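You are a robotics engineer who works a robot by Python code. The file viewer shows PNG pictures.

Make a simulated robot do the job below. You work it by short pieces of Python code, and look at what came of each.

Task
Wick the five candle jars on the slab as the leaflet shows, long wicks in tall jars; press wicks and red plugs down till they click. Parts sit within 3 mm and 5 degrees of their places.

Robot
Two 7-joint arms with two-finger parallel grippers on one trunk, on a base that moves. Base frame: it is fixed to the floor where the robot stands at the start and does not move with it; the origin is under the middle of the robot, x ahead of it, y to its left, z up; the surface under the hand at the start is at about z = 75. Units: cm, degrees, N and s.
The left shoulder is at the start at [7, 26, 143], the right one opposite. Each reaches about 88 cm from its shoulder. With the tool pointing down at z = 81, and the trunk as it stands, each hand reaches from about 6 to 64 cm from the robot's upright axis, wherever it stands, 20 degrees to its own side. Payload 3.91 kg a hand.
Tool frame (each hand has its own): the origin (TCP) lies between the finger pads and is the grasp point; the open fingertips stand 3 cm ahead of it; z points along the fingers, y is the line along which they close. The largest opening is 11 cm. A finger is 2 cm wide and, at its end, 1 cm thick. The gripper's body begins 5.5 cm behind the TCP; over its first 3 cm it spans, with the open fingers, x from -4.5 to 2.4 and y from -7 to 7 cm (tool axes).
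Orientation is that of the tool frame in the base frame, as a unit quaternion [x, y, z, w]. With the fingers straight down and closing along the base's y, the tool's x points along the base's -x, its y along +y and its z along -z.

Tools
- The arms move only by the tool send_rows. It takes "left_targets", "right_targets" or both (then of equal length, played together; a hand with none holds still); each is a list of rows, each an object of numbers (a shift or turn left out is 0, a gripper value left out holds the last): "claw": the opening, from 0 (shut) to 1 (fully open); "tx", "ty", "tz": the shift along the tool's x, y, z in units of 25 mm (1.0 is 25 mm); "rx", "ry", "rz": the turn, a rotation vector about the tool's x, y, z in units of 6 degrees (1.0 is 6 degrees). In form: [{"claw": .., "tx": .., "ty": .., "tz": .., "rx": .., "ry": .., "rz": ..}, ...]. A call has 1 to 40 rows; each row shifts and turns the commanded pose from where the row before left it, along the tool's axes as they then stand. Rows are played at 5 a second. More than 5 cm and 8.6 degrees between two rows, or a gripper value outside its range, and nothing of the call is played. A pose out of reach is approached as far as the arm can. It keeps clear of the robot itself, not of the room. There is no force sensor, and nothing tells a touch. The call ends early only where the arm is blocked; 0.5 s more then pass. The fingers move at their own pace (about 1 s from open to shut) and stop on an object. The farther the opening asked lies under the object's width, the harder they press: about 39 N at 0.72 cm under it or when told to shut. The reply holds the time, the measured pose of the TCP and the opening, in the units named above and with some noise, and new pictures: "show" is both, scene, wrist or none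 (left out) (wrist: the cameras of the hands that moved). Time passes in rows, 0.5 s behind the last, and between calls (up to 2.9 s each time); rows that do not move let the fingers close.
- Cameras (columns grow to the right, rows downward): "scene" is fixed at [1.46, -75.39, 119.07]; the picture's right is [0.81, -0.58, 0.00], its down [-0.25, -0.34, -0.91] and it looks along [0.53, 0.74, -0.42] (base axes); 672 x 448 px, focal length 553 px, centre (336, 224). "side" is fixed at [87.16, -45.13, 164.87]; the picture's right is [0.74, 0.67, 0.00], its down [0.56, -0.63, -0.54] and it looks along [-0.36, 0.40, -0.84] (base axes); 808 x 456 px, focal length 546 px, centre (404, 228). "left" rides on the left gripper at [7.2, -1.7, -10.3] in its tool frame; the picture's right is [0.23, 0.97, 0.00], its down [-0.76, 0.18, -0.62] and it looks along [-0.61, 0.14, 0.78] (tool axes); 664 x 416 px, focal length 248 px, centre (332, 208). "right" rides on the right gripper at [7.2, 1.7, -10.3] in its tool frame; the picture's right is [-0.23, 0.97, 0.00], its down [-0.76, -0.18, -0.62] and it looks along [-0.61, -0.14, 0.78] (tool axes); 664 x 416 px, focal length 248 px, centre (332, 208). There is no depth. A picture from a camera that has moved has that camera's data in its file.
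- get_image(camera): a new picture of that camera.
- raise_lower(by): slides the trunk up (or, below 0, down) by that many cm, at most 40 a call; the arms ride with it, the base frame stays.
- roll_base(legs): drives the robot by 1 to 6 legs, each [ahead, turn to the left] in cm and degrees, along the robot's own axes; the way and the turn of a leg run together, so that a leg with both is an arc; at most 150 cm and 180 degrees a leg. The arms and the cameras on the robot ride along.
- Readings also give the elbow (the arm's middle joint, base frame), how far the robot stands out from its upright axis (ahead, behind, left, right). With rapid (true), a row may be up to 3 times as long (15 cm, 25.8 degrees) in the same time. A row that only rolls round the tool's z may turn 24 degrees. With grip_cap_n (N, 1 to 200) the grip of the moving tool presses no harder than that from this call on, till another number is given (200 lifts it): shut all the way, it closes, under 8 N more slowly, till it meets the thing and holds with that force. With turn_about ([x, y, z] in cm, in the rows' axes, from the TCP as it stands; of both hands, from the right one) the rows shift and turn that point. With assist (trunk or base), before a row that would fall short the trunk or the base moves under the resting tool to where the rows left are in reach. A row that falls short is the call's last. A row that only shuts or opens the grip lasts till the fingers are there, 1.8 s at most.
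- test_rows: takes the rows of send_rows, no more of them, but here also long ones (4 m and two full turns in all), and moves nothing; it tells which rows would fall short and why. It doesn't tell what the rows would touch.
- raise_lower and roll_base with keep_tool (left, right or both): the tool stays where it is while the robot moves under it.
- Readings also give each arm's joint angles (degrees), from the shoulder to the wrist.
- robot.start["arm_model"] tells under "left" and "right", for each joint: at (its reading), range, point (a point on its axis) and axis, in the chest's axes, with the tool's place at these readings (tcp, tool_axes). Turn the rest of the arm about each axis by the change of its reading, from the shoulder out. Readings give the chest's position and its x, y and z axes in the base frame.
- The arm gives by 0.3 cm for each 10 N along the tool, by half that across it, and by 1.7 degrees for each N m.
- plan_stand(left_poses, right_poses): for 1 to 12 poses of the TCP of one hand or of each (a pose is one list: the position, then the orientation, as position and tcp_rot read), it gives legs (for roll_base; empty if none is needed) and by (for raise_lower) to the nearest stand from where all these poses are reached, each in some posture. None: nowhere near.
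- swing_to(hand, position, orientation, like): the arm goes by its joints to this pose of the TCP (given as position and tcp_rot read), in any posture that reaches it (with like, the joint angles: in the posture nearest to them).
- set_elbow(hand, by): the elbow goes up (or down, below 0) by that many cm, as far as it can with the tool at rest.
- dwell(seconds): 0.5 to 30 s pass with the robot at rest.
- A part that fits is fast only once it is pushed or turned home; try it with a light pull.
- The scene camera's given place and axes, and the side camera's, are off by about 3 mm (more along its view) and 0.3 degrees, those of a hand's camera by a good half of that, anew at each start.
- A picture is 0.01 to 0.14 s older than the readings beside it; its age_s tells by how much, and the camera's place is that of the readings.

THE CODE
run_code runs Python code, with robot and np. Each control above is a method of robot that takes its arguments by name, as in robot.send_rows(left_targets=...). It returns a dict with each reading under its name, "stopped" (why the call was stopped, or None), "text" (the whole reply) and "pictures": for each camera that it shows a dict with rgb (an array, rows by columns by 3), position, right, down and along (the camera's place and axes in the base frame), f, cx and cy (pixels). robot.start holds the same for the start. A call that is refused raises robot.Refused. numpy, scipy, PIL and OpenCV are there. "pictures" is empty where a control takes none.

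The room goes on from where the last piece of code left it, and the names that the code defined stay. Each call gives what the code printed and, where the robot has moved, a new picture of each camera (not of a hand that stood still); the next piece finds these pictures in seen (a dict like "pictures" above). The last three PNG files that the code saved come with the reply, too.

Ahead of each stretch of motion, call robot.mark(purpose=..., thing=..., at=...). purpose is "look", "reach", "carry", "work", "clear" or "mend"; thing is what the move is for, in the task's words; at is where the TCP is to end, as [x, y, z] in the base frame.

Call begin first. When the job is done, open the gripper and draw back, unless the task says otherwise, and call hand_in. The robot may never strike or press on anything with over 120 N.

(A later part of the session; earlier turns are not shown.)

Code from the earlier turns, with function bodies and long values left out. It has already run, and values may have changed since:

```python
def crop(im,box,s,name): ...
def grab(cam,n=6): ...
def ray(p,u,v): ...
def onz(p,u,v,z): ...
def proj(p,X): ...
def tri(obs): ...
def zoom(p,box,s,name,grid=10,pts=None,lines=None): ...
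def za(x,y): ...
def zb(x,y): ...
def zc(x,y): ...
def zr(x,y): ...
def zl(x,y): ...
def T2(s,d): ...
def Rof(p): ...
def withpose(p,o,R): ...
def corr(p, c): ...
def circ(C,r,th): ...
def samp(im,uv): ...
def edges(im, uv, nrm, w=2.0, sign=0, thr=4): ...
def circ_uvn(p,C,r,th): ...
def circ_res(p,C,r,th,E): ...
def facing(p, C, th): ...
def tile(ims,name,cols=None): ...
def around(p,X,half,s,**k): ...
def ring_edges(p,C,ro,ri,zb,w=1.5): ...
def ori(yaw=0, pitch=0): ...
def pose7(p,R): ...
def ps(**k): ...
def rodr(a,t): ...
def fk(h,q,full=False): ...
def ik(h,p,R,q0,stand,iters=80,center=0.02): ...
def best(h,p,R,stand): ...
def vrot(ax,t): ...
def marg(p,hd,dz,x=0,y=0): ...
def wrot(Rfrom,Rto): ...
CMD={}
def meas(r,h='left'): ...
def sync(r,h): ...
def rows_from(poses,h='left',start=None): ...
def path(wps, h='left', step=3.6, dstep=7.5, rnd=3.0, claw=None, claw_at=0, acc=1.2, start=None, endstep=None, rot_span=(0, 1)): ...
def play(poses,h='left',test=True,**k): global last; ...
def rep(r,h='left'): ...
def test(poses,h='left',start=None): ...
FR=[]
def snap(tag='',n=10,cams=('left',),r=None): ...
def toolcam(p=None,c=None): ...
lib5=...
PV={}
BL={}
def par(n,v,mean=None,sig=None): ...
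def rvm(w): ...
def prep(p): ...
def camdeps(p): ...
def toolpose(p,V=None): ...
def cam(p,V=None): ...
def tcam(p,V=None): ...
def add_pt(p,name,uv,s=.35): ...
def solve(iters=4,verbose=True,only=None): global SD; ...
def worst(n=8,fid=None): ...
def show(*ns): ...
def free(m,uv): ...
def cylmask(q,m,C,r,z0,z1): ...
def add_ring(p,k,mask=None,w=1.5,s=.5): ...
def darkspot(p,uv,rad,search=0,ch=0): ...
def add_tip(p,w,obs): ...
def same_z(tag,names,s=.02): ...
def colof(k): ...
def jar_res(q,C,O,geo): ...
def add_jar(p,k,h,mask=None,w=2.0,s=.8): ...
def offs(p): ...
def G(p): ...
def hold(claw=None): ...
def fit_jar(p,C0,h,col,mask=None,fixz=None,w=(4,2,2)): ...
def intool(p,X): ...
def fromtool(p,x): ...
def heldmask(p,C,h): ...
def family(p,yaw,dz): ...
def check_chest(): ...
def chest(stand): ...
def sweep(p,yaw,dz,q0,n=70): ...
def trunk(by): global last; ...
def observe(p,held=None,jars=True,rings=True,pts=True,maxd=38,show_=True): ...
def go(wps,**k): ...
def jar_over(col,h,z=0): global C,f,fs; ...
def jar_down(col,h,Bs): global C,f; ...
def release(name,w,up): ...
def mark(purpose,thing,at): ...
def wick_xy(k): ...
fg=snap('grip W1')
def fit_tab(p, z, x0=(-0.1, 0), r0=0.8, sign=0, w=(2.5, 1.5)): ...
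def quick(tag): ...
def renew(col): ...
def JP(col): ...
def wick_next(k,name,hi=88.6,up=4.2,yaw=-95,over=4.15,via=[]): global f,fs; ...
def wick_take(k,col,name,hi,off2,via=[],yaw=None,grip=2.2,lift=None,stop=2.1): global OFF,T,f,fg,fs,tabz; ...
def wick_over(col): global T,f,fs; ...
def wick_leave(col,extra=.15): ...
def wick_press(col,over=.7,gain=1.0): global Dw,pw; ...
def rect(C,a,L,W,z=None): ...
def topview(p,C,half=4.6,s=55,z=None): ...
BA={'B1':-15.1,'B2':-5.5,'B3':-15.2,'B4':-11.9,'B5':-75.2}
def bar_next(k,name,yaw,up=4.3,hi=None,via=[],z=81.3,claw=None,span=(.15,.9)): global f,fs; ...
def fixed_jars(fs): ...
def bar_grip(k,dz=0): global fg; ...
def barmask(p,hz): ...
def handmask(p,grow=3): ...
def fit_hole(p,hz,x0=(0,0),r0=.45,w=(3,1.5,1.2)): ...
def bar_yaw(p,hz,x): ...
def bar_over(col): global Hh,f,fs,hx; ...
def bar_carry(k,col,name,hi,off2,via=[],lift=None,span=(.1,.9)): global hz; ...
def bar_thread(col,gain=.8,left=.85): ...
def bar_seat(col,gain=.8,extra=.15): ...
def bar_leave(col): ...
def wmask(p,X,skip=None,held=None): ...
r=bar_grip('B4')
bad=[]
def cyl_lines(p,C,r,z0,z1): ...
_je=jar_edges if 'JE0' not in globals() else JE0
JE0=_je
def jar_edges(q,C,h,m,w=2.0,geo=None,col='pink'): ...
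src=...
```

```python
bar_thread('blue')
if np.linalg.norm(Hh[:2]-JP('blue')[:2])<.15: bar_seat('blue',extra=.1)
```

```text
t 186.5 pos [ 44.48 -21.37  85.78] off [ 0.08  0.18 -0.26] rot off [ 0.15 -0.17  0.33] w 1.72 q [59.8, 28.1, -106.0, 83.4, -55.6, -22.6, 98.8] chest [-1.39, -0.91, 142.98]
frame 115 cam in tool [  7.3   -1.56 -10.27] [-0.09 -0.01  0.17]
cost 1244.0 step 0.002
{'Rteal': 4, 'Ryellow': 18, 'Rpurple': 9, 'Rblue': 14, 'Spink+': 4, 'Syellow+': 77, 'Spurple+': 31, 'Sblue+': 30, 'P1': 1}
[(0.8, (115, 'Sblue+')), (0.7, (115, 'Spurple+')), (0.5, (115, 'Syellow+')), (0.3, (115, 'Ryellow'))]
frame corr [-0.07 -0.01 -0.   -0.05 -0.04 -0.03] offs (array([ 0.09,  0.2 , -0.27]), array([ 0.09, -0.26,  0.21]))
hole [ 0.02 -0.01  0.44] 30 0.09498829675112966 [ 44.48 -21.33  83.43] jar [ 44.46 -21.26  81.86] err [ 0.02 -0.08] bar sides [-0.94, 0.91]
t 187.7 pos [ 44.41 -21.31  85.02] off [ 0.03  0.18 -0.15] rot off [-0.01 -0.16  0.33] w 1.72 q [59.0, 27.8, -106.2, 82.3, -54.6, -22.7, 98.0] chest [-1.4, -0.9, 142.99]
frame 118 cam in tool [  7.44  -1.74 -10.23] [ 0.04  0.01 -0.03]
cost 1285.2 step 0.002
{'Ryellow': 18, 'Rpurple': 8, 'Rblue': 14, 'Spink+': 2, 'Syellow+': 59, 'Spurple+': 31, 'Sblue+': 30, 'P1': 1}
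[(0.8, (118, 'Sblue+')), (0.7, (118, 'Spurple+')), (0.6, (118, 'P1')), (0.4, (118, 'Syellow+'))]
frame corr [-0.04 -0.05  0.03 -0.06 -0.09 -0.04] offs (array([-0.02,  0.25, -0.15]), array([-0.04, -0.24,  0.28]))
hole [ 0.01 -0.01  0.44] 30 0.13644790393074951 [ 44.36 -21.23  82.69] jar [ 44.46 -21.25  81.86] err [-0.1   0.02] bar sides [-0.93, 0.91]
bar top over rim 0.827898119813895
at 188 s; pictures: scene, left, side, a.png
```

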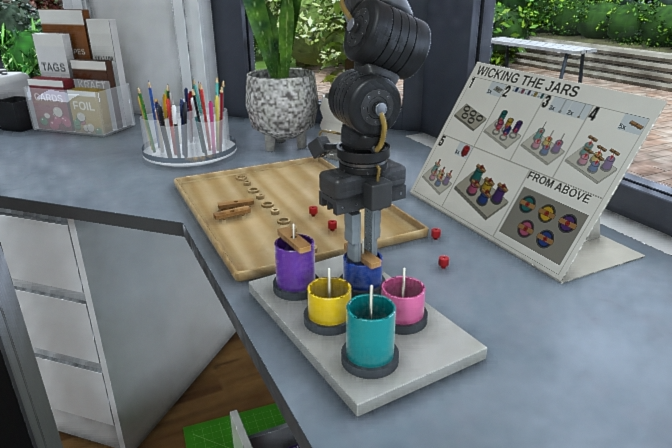

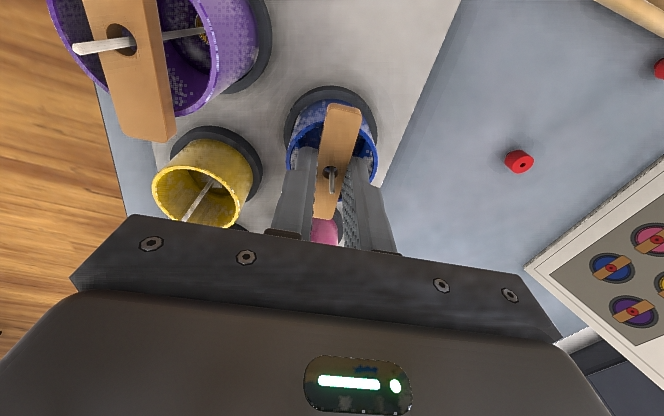

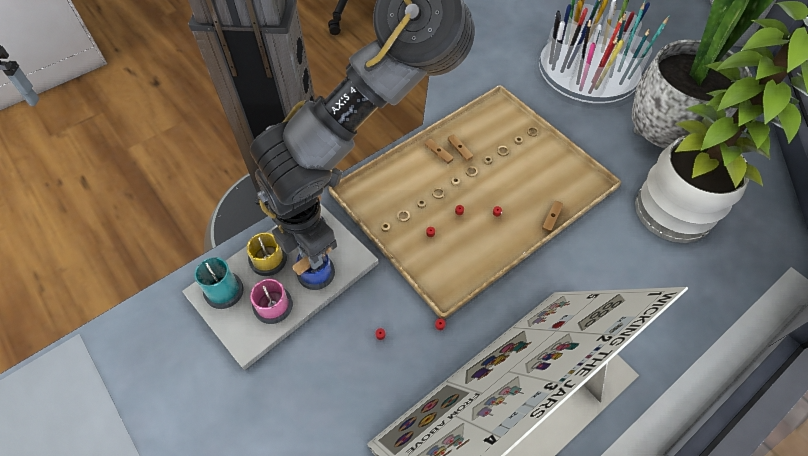

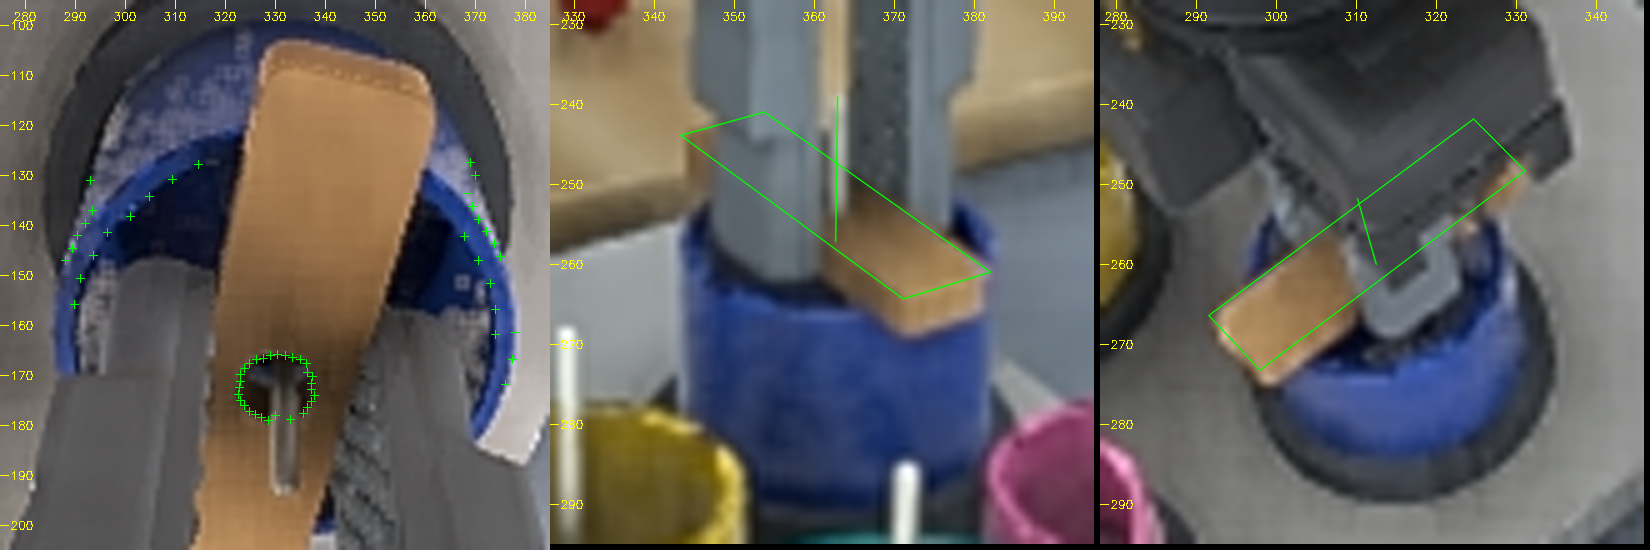

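```python
def bar_nudge(col,gain=.9,up=.03):
    S=JP(col);d=np.array([*(S[:2]-Hh[:2]),0])*gain+[0,0,up]
    r=play([(CMD['left'][0]+d,CMD['left'][1],None)]);bar_over(col);print('bar top over rim',Hh[2]-JP(col)[2])
bar_nudge('blue')
```

```text
t 188.0 pos [ 44.46 -21.33  85.02] off [-0.01  0.18 -0.18] rot off [-0.01 -0.16  0.33] w 1.72 q [59.0, 27.9, -106.2, 82.3, -54.5, -22.6, 97.8] chest [-1.41, -0.91, 142.98]
frame 121 cam in tool [  7.31  -1.72 -10.44] [-0.04 -0.01  0.15]
cost 1325.3 step 0.002
{'Rteal': 1, 'Ryellow': 18, 'Rpurple': 8, 'Rblue': 14, 'Spink+': 2, 'Syellow+': 59, 'Spurple+': 32, 'Sblue+': 28, 'P1': 1}
[(0.8, (121, 'Sblue+')), (0.7, (121, 'Spurple+')), (0.4, (121, 'Syellow+')), (0.3, (121, 'Rpurple'))]
frame corr [-0.04  0.07 -0.07 -0.04 -0.03 -0.01] offs (array([-0.06,  0.29, -0.17]), array([-0.04, -0.24,  0.24]))
hole [ 0.01 -0.01  0.44] 30 0.146094192035261 [ 44.41 -21.2   82.69] jar [ 44.46 -21.25  81.86] err [-0.05  0.05] bar sides [-0.94, 0.9]
bar top over rim 0.8315962529867562
at 188 s; pictures: scene, side, a.png
```

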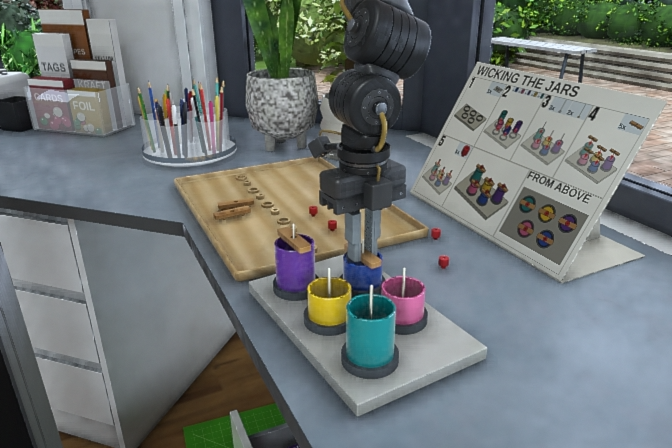

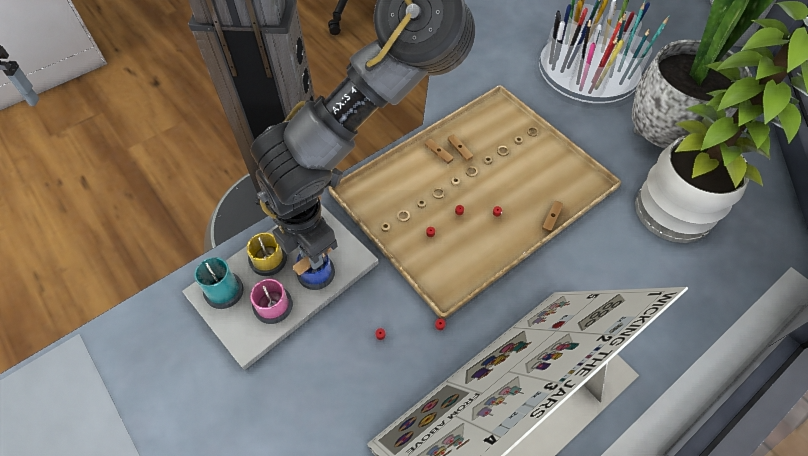

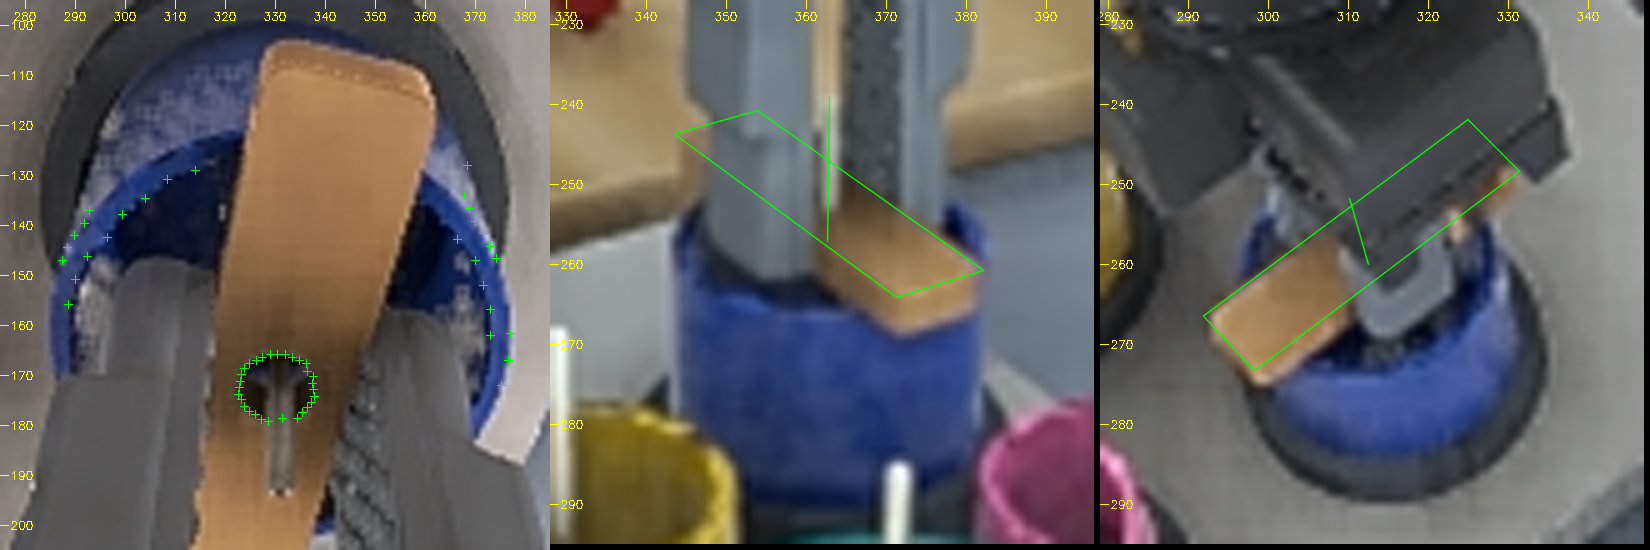

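```python
bar_leave('blue')
OFF=np.array([0,.15,-.2])
bar_next('B2','bar for the teal jar',BA['B2']-180,up=4.4,hi=85,claw=3.0,via=[[44,-10,89.3]],span=(.15,.92))
```

```text
t 189.3 pos [ 44.51 -21.33  85.01] off [ 0.04  0.18 -0.19] rot off [-0.01 -0.16  0.17] w 2.41 q [59.0, 27.9, -106.1, 82.3, -54.6, -22.6, 97.8] chest [-1.39, -0.9, 142.98]
t 193.1 pos [42.04 16.32 81.31] off [ 0.07  0.24 -0.19] rot off [ 0.1  -0.23  0.11] w 3.05 q [33.3, 64.9, -122.1, 104.1, -4.2, -34.4, -28.4] chest [-1.32, -0.96, 143.2]
frame 124 cam in tool [  7.32  -1.57 -10.27] [-0.08 -0.01  0.09]
cost 1326.0 step 0.0
{'Rpurple': 10, 'Spurple+': 1, 'B2': 1, 'B3': 1, 'H2': 1, 'H3': 1}
[(0.3, (124, 'Spurple+')), (0.2, (124, 'H2')), (0.2, (124, 'B3')), (0.2, (124, 'B2'))]
frame corr [-0.06 -0.01 -0.01  0.02  0.02  0.  ] offs (array([ 0.05,  0.16, -0.21]), array([ 0.1 , -0.2 ,  0.06]))
hole in tool [-0.06  0.03  4.61]
at 193 s; pictures: scene, left, side, a.png
```

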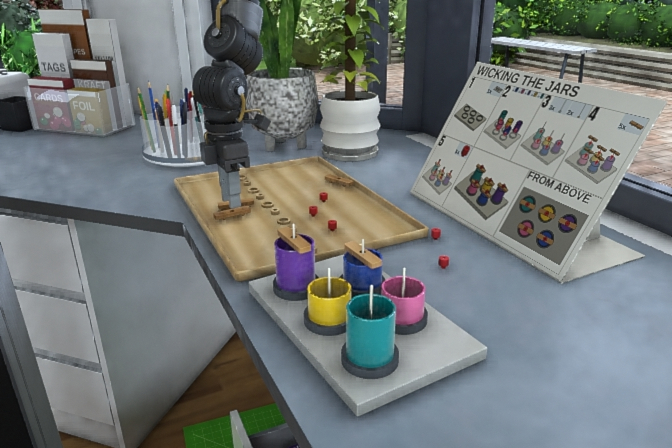

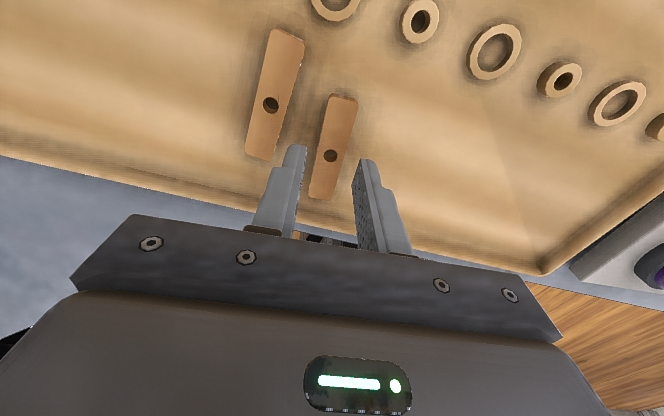

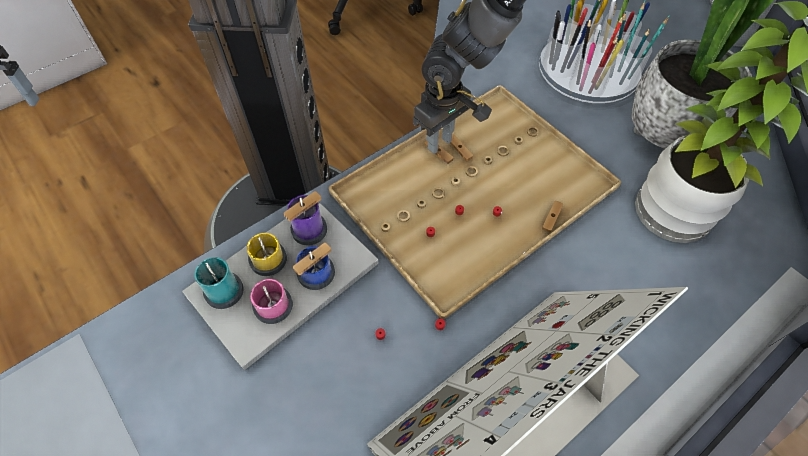

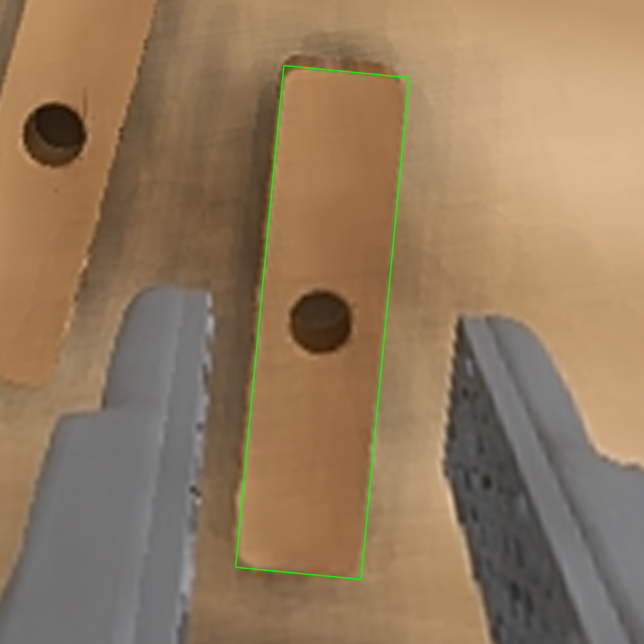

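```python
OFF=np.array([.05,.17,-.2])
r=bar_grip('B2');assert 1.6<r['left_gripper_width']<1.9
bar_carry('B2','teal','bar for the teal jar',91.4,np.array([-.03,.25,-.17]),lift=5,via=[[43,-4,92],[39,-24,92]],span=(.12,.7))
```

```text
t 195.0 pos [41.9  16.24 79.  ] off [-0.03  0.18 -0.2 ] rot off [-0.13 -0.34 -0.  ] w 1.7 q [31.1, 62.0, -121.7, 99.4, -2.4, -32.7, -28.3] chest [-1.32, -0.94, 143.2]
frame 127 cam in tool [  7.25  -1.64 -10.35] [-0.11  0.01  0.06]
hole in tool [ 0.03 -0.01  2.36]
t 199.8 pos [ 34.92 -35.07  91.41] off [-0.07 -0.03 -0.23] rot off [-0.01 -0.32 -0.16] w 1.7 q [64.4, 6.6, -99.1, 70.1, -69.1, -19.7, 108.2] chest [-1.49, -1.2, 143.01]
frame 128 cam in tool [  7.22  -1.56 -10.39] [-0.09 -0.04  0.03]
cost 1358.2 step 0.001
{'Rteal': 12, 'Ryellow': 4, 'Rpink': 16, 'Spink+': 90, 'Syellow+': 19, 'Steal+': 28}
[(0.6, (128, 'Syellow+')), (0.5, (128, 'Steal+')), (0.4, (128, 'Spink+')), (0.3, (128, 'Ryellow'))]
frame corr [-0.02  0.08 -0.    0.06  0.02  0.06] offs (array([-0.02,  0.04, -0.18]), array([ 0.02, -0.3 , -0.15]))
hole [ 0.01 -0.01  0.44] 30 0.1909829934798291 [ 34.97 -34.98  89.09] jar [ 34.95 -34.8   84.34] err [ 0.03 -0.19] bar sides [-0.96, 0.91]
at 200 s; pictures: scene, left, side, a.png
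```

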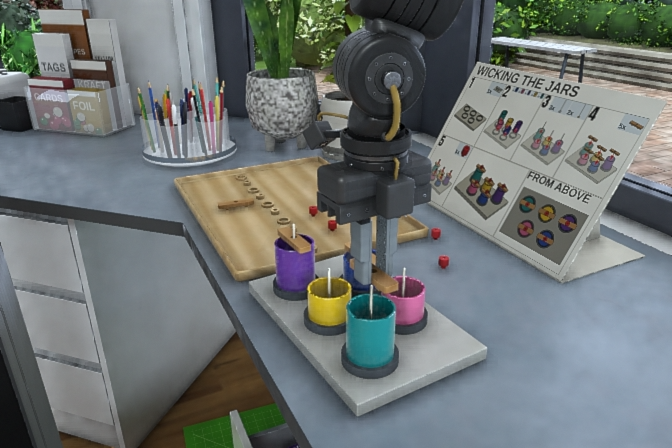

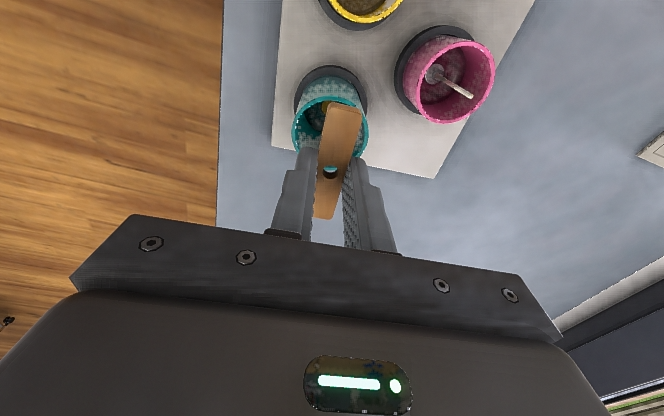

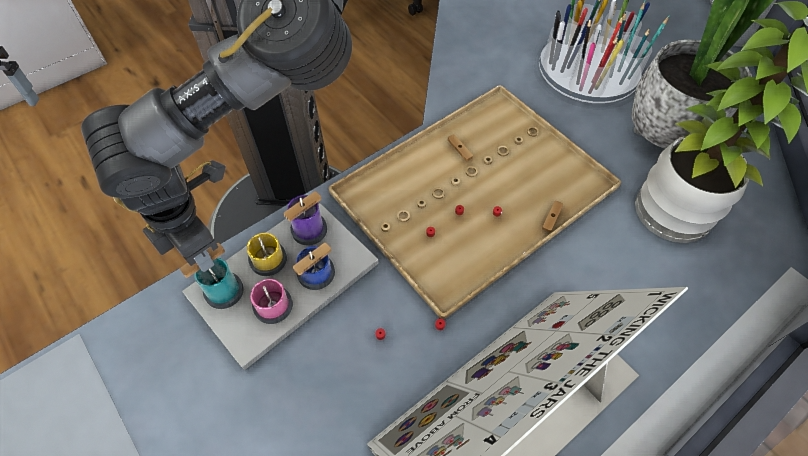

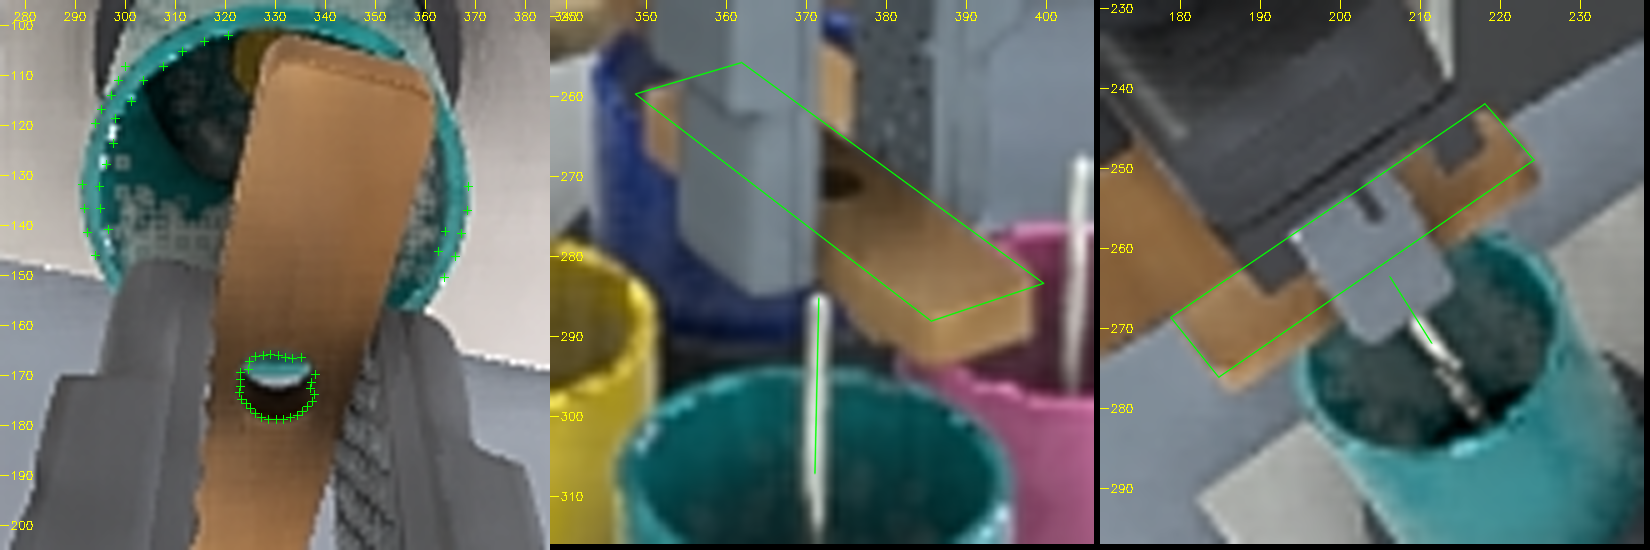

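```python
bar_thread('teal',gain=.45)
if np.linalg.norm(Hh[:2]-JP('teal')[:2])<.15: bar_seat('teal',gain=.7,extra=.1)
```

```text
t 202.1 pos [ 34.95 -34.79  88.35] off [-0.03  0.17 -0.19] rot off [-0.01 -0.32 -0.16] w 1.7 q [61.7, 5.4, -100.6, 64.8, -65.1, -19.8, 104.0] chest [-1.47, -1.18, 143.01]
frame 131 cam in tool [  7.35  -1.62 -10.34] [-0.08  0.08  0.06]
cost 1400.9 step 0.001
{'Rteal': 14, 'Ryellow': 4, 'Rpink': 16, 'Spink+': 90, 'Syellow+': 22, 'Steal+': 24}
[(0.7, (131, 'Steal+')), (0.7, (131, 'Syellow+')), (0.5, (131, 'Spink+')), (0.2, (131, 'Rpink'))]
frame corr [-0.03 -0.01 -0.02  0.02 -0.    0.03] offs (array([-0.01,  0.21, -0.19]), array([-0.01, -0.38, -0.15]))
hole [ 0.03 -0.01  0.45] 31 0.1327192464522716 [ 34.98 -34.72  85.99] jar [ 34.94 -34.79  84.35] err [0.04 0.08] bar sides [-0.94, 0.89]
t 203.1 pos [ 34.84 -34.83  87.44] off [-0.11  0.18 -0.15] rot off [-0.01 -0.32 -0.16] w 1.7 q [61.0, 4.8, -101.0, 62.9, -64.1, -19.5, 102.8] chest [-1.49, -1.18, 143.02]
frame 134 cam in tool [  7.31  -1.71 -10.43] [-0.02 -0.03  0.1 ]
cost 1449.8 step 0.001
{'Rteal': 13, 'Ryellow': 3, 'Rpink': 16, 'Spink+': 90, 'Syellow+': 21, 'Steal+': 27}
[(0.8, (134, 'Steal+')), (0.7, (134, 'Syellow+')), (0.5, (134, 'Spink+')), (0.3, (134, 'Ryellow'))]
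frame corr [ 0.01 -0.04  0.04  0.04 -0.04  0.06] offs (array([-0.1 ,  0.18, -0.05]), array([ 0.03, -0.38, -0.17]))
hole [ 0.03 -0.01  0.45] 30 0.16620831207006292 [ 34.86 -34.8   85.19] jar [ 34.94 -34.78  84.35] err [-0.08 -0.02] bar sides [-0.94, 0.9]
bar top over rim 0.839693534354808
at 203 s; pictures: scene, left, side, a.png
```

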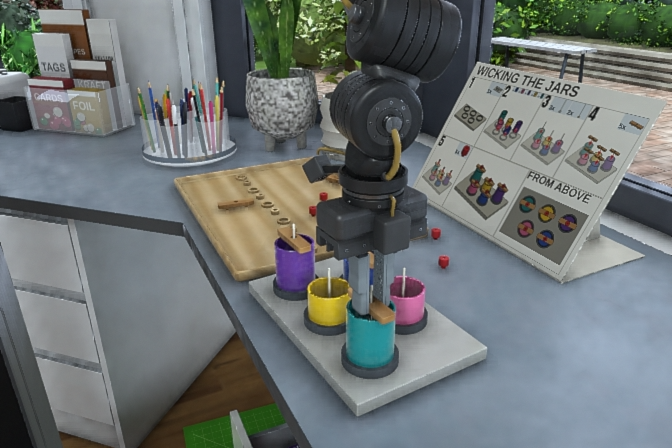

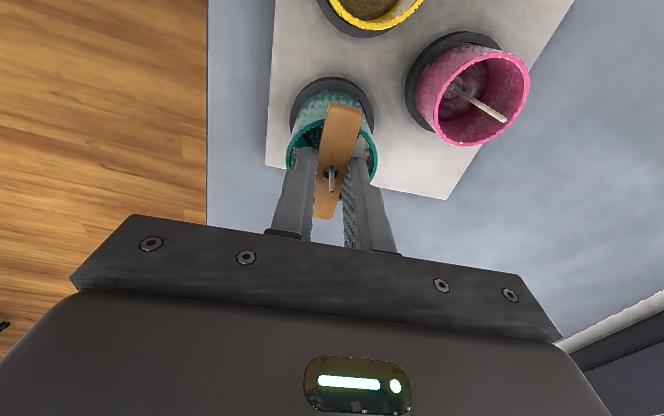

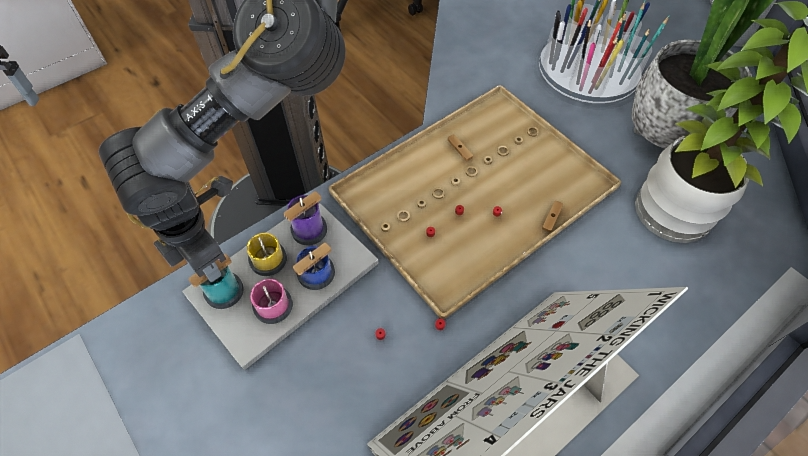

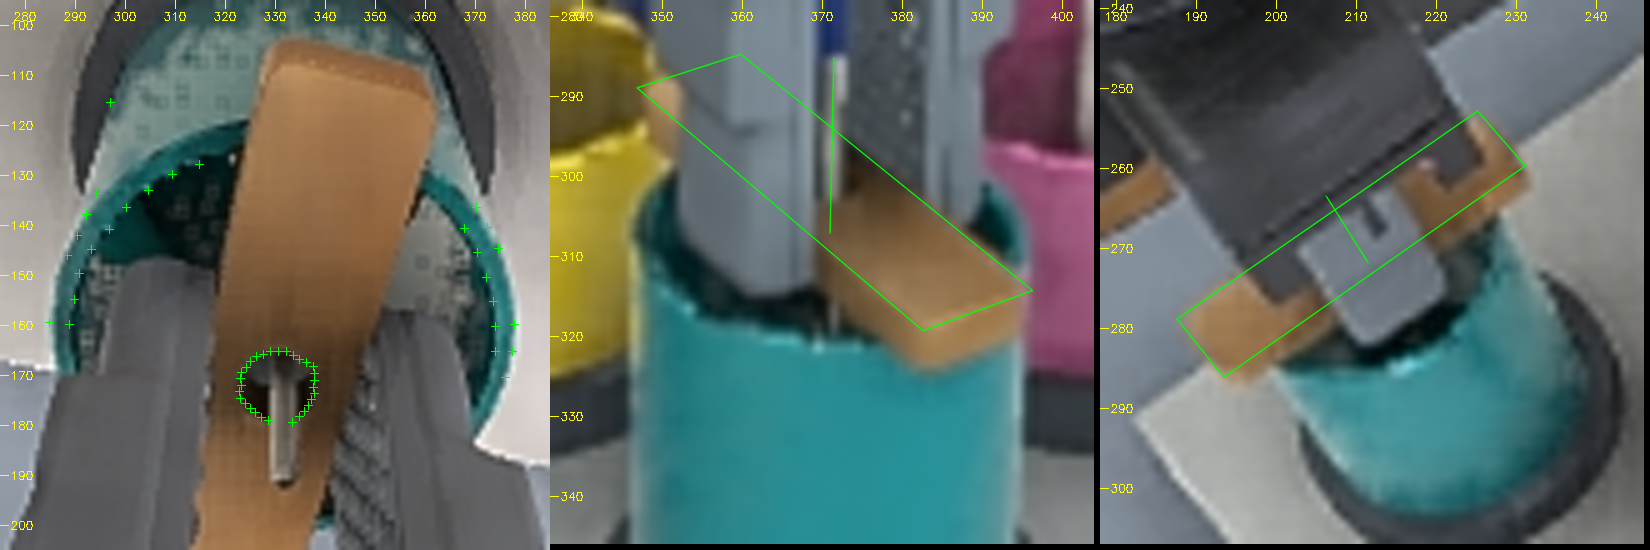

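```python
bar_nudge('teal',gain=1.1,up=0)
if np.linalg.norm(Hh[:2]-JP('teal')[:2])<.09:
    bar_leave('teal')
    OFF=np.array([.03,.15,-.2])
    bar_next('B3','bar for the yellow jar',BA['B3']-180,up=4.5,hi=85,claw=3.0,via=[[42,-20,91.8],[44,-4,90]],span=(.2,.92))
```

```text
t 203.4 pos [ 34.83 -34.81  87.43] off [-0.21  0.18 -0.16] rot off [-0.01 -0.32 -0.16] w 1.7 q [61.0, 4.8, -101.0, 62.9, -64.1, -19.5, 102.8] chest [-1.52, -1.16, 143.02]
frame 137 cam in tool [  7.32  -1.7  -10.44] [ 0.02 -0.06  0.09]
cost 1501.1 step 0.001
{'Rteal': 14, 'Ryellow': 3, 'Rpink': 16, 'Spink+': 90, 'Syellow+': 22, 'Steal+': 27}
[(0.8, (137, 'Steal+')), (0.8, (137, 'Syellow+')), (0.5, (137, 'Spink+')), (0.4, (137, 'Ryellow'))]
frame corr [ 0.01 -0.03  0.04  0.06 -0.01  0.03] offs (array([-0.2 ,  0.2 , -0.05]), array([ 0.08, -0.34, -0.2 ]))
hole [ 0.02 -0.01  0.45] 31 0.1592236370685245 [ 34.85 -34.76  85.18] jar [ 34.94 -34.77  84.34] err [-0.09  0.  ] bar sides [-0.95, 0.89]
bar top over rim 0.835764496937287
t 204.0 pos [ 34.79 -34.71  87.49] off [-0.25  0.28 -0.1 ] rot off [ 0.07 -0.25 -0.16] w 2.42 q [60.9, 4.8, -101.0, 63.0, -64.1, -19.5, 102.8] chest [-1.5, -1.17, 143.01]
t 209.1 pos [44.78 20.1  81.46] off [ 0.15  0.21 -0.04] rot off [ 0.1  -0.13 -0.09] w 3.0 q [32.8, 68.5, -123.9, 100.1, -0.7, -27.6, -41.7] chest [-1.41, -0.99, 143.15]
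frame 140 cam in tool [  7.29  -1.66 -10.13] [ 0.03  0.03 -0.03]
cost 1501.4 step 0.0
{'B3': 1, 'H2': 1, 'H3': 1, 'H4': 1, 'H5': 1}
[(0.2, (140, 'H2')), (0.1, (140, 'H5')), (0.1, (140, 'H3')), (0.1, (140, 'H4'))]
frame corr [ 0.02 -0.03  0.03 -0.03 -0.01 -0.03] offs (array([ 0.2 ,  0.15, -0.09]), array([ 0.07, -0.17, -0.12]))
hole in tool [-0.17  0.06  4.72]
at 209 s; pictures: scene, left, side, a.png
```

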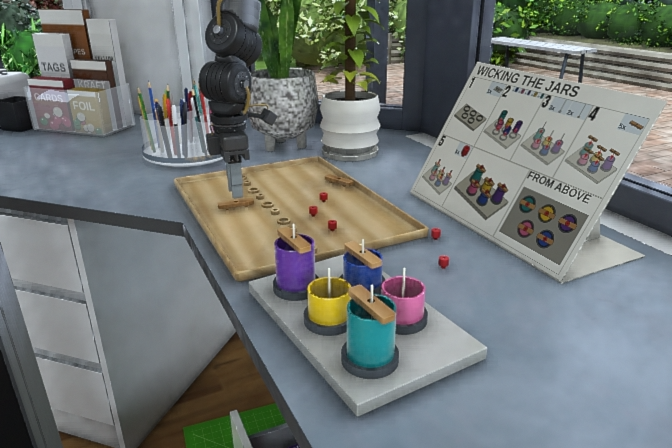

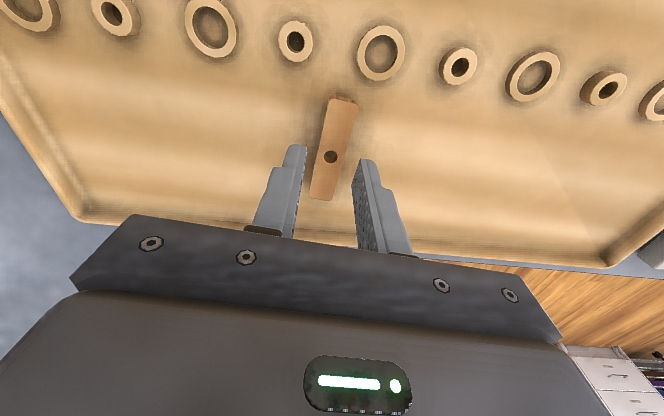

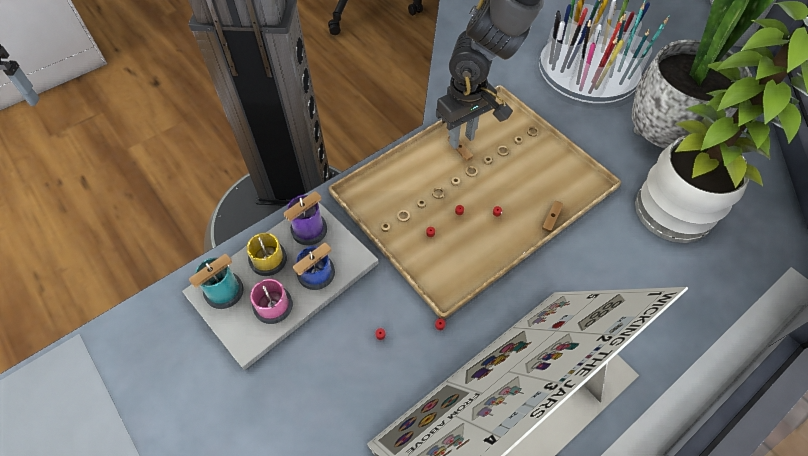

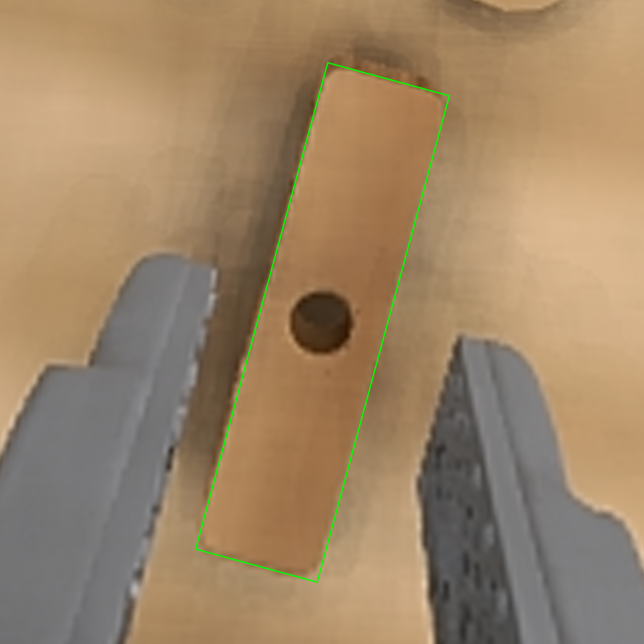

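```python
OFF=np.array([.1,.15,-.13])
r=bar_grip('B3');assert 1.6<r['left_gripper_width']<1.9
bar_carry('B3','yellow','bar for the yellow jar',91.8,np.array([-.05,.17,-.17]),lift=5,via=[[44,-4,92]],span=(.12,.75))
```

```text
t 211.1 pos [44.77 20.08 78.98] off [ 0.21  0.19 -0.15] rot off [-0.05 -0.34 -0.2 ] w 1.69 q [30.2, 65.0, -123.4, 94.8, 1.1, -25.8, -40.8] chest [-1.39, -1.01, 143.16]
frame 143 cam in tool [  7.27  -1.74 -10.26] [-0.1   0.11 -0.02]
hole in tool [-0.07  0.06  2.24]
t 216.5 pos [ 35.96 -25.18  88.91] off [ 0.01  0.22 -0.11] rot off [ 0.15 -0.17 -0.16] w 1.69 q [59.5, 19.1, -101.1, 88.7, -66.8, -28.0, 113.0] chest [-1.36, -1.09, 143.08]
frame 144 cam in tool [  7.4   -1.62 -10.39] [-0.06  0.08 -0.11]
cost 1537.4 step 0.0
{'Ryellow': 13, 'Rpurple': 1, 'Rpink': 12, 'Rblue': 15, 'Spink+': 53, 'Syellow+': 30, 'Steal+': 2, 'Spurple+': 12, 'Sblue+': 49, 'P1': 1}
[(0.6, (144, 'Spink+')), (0.6, (144, 'Syellow+')), (0.4, (144, 'Sblue+')), (0.4, (144, 'Spurple+'))]
frame corr [-0.03 -0.04 -0.03 -0.03  0.01  0.03] offs (array([ 0.03,  0.27, -0.09]), array([ 0.11, -0.15, -0.08]))
hole [-0.12 -0.    0.46] 25 0.07515706696956867 [ 35.97 -25.25  86.68] jar [ 35.9  -25.23  81.84] err [ 0.08 -0.02] bar sides [-0.94, 0.92]
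at 217 s; pictures: scene, left, side, a.png
```

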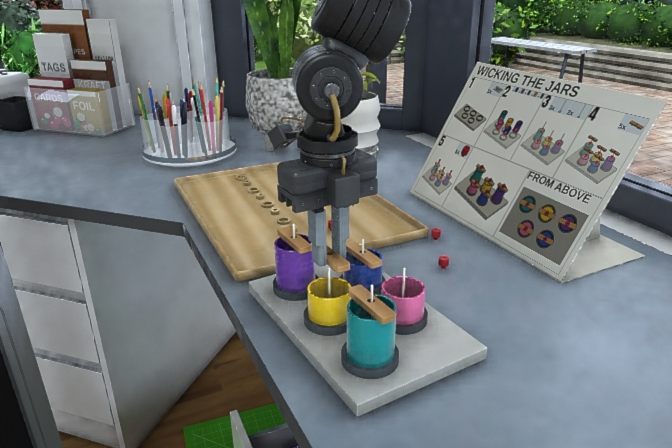

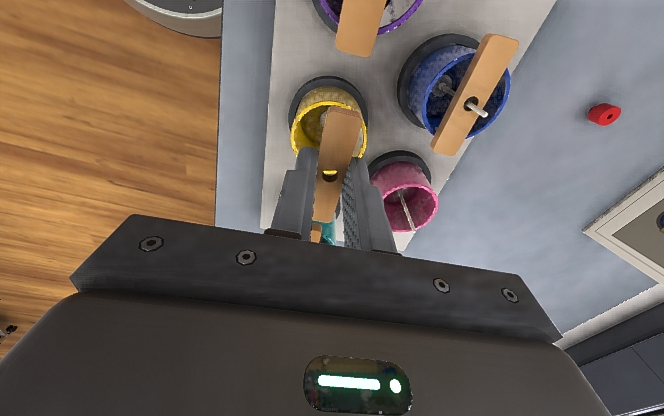

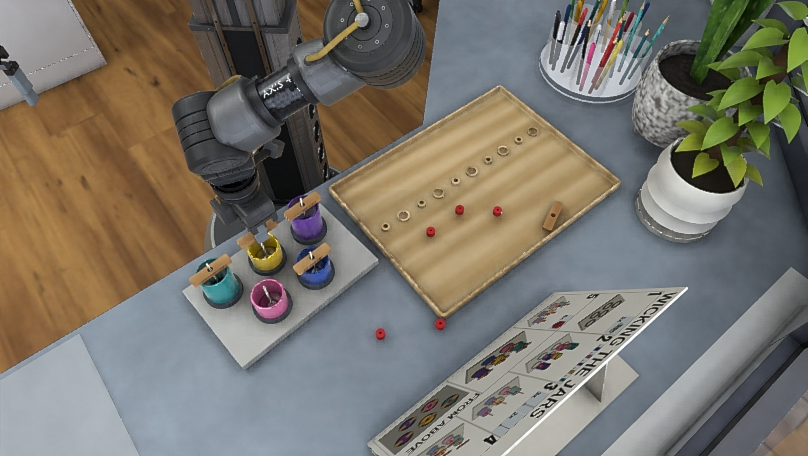

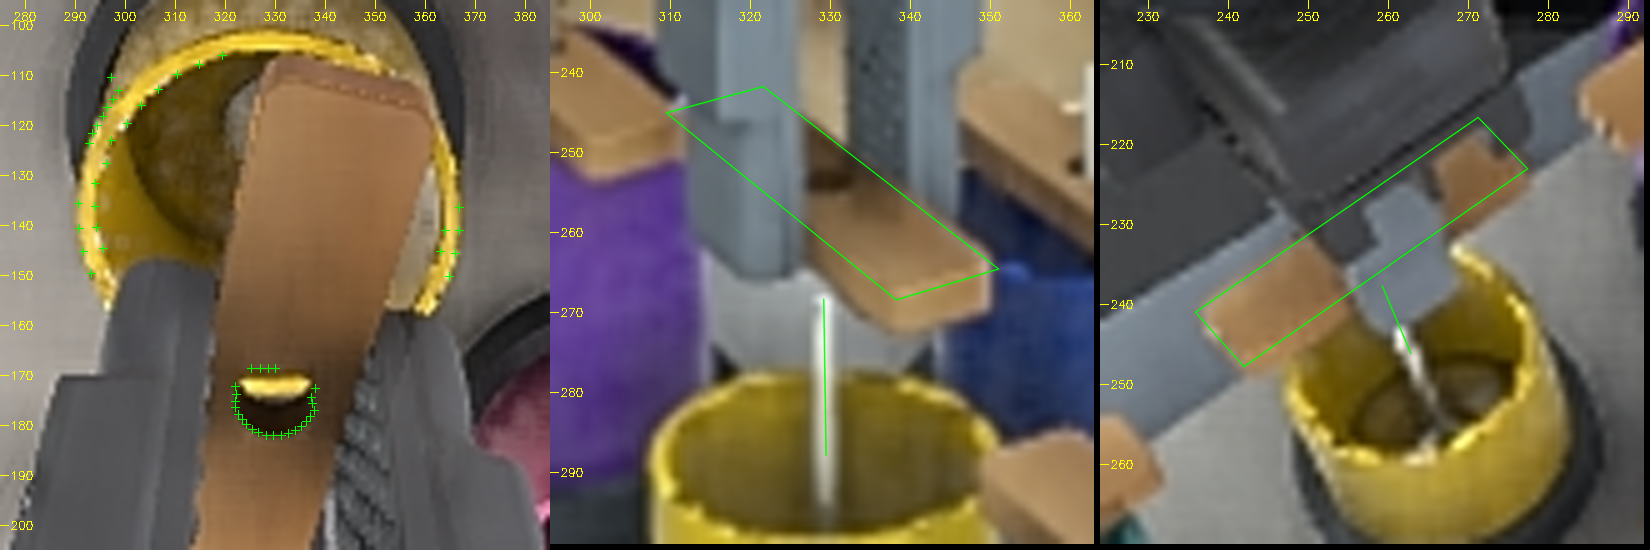

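```python
def bar_seat(col,gain=.7,extra=.1,ff=(.05,0)):
    S=JP(col);d=np.array([*((S[:2]-Hh[:2])*gain+ff),0]);p0=CMD['left'][0]+d;Rr=CMD['left'][1];D=Hh[2]-(S[2]+.8)+extra
    r=play([(p0-[0,0,D*z],Rr,None) for z in(.25,.6,.85,1)])
    bar_over(col);print('bar top over rim',Hh[2]-JP(col)[2])
bar_thread('yellow',gain=.5)
if np.linalg.norm(Hh[:2]-JP('yellow')[:2])<.15: bar_seat('yellow')
```

```text
t 218.0 pos [ 35.94 -25.34  85.87] off [0.03 0.06 0.04] rot off [ 0.08 -0.08 -0.16] w 1.69 q [56.7, 17.8, -102.1, 82.5, -62.1, -28.1, 107.6] chest [-1.36, -1.1, 143.08]
frame 147 cam in tool [  7.33  -1.73 -10.16] [0.01 0.23 0.03]
cost 1576.0 step 0.001
{'Ryellow': 14, 'Rpink': 11, 'Rblue': 16, 'Spink+': 46, 'Syellow+': 30, 'Steal+': 1, 'Spurple+': 9, 'Sblue+': 45, 'P1': 1}
[(0.8, (147, 'Syellow+')), (0.6, (147, 'Sblue+')), (0.4, (147, 'Spink+')), (0.3, (147, 'Spurple+'))]
frame corr [ 0.04  0.02 -0.05 -0.    0.02  0.04] offs (array([ 0.07,  0.13, -0.08]), array([ 0.11, -0.16, -0.07]))
hole [-0.13  0.    0.45] 25 0.08040577271286871 [ 35.97 -25.39  83.5 ] jar [ 35.89 -25.23  81.84] err [ 0.08 -0.15] bar sides [-0.94, 0.91]
at 218 s; pictures: scene, left, side, a.png
```

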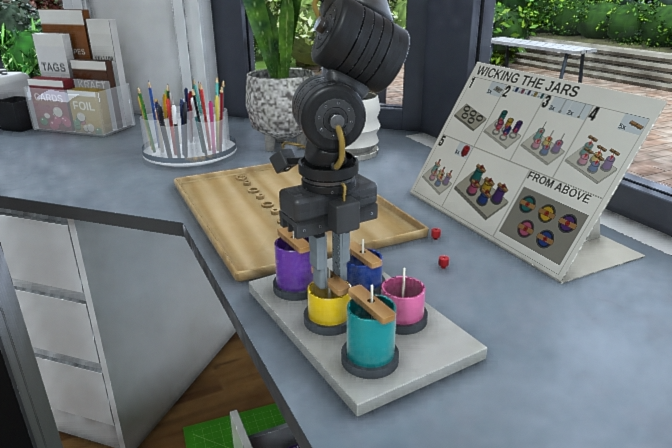

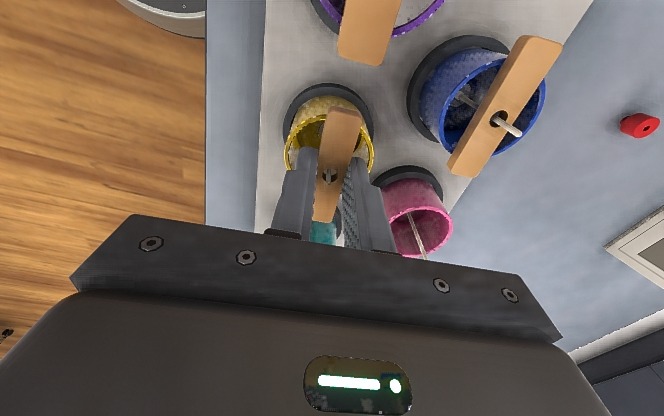

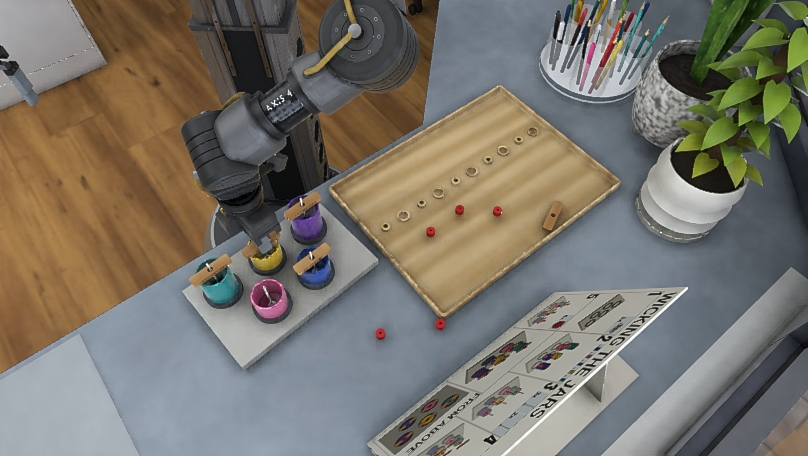

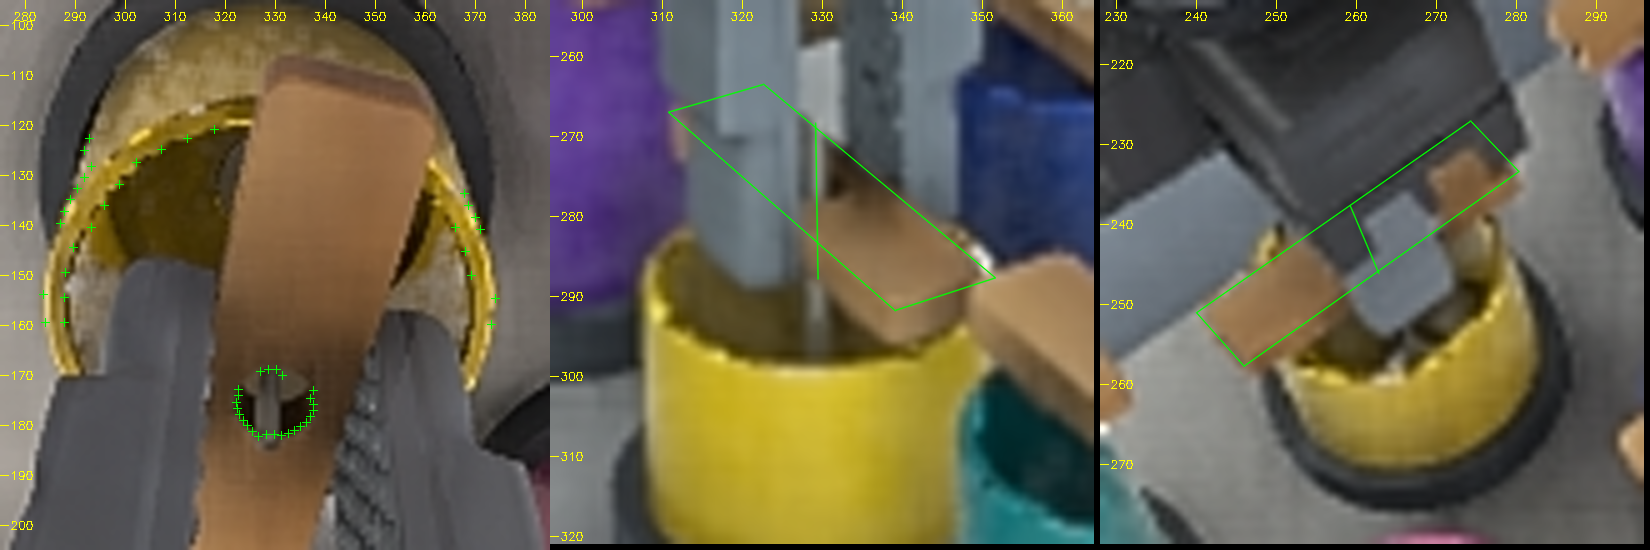

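```python
bar_seat('yellow',gain=.85,ff=(.03,0))
```

```text
t 219.1 pos [ 35.94 -25.08  84.88] off [0.07 0.18 0.01] rot off [ 0.15 -0.17  0.01] w 1.69 q [55.8, 17.6, -102.5, 81.2, -60.8, -28.2, 106.3] chest [-1.38, -1.1, 143.09]
frame 150 cam in tool [  7.28  -1.67 -10.31] [ 0.04 -0.01  0.03]
cost 1613.8 step 0.002
{'Ryellow': 12, 'Rpink': 10, 'Rblue': 16, 'Spink+': 38, 'Syellow+': 26, 'Steal+': 1, 'Spurple+': 12, 'Sblue+': 44, 'P1': 1}
[(0.7, (150, 'Syellow+')), (0.7, (150, 'Sblue+')), (0.5, (150, 'Spurple+')), (0.5, (150, 'Steal+'))]
frame corr [-0.02  0.02 -0.03 -0.04  0.    0.03] offs (array([ 0.06,  0.24, -0.02]), array([ 0.15, -0.16, -0.  ]))
hole [-0.13  0.    0.45] 29 0.15850631945937427 [ 35.93 -25.15  82.61] jar [ 35.89 -25.23  81.84] err [0.04 0.08] bar sides [-0.91, 0.91]
bar top over rim 0.765343494936829
at 219 s; pictures: scene, left, side, a.png
```

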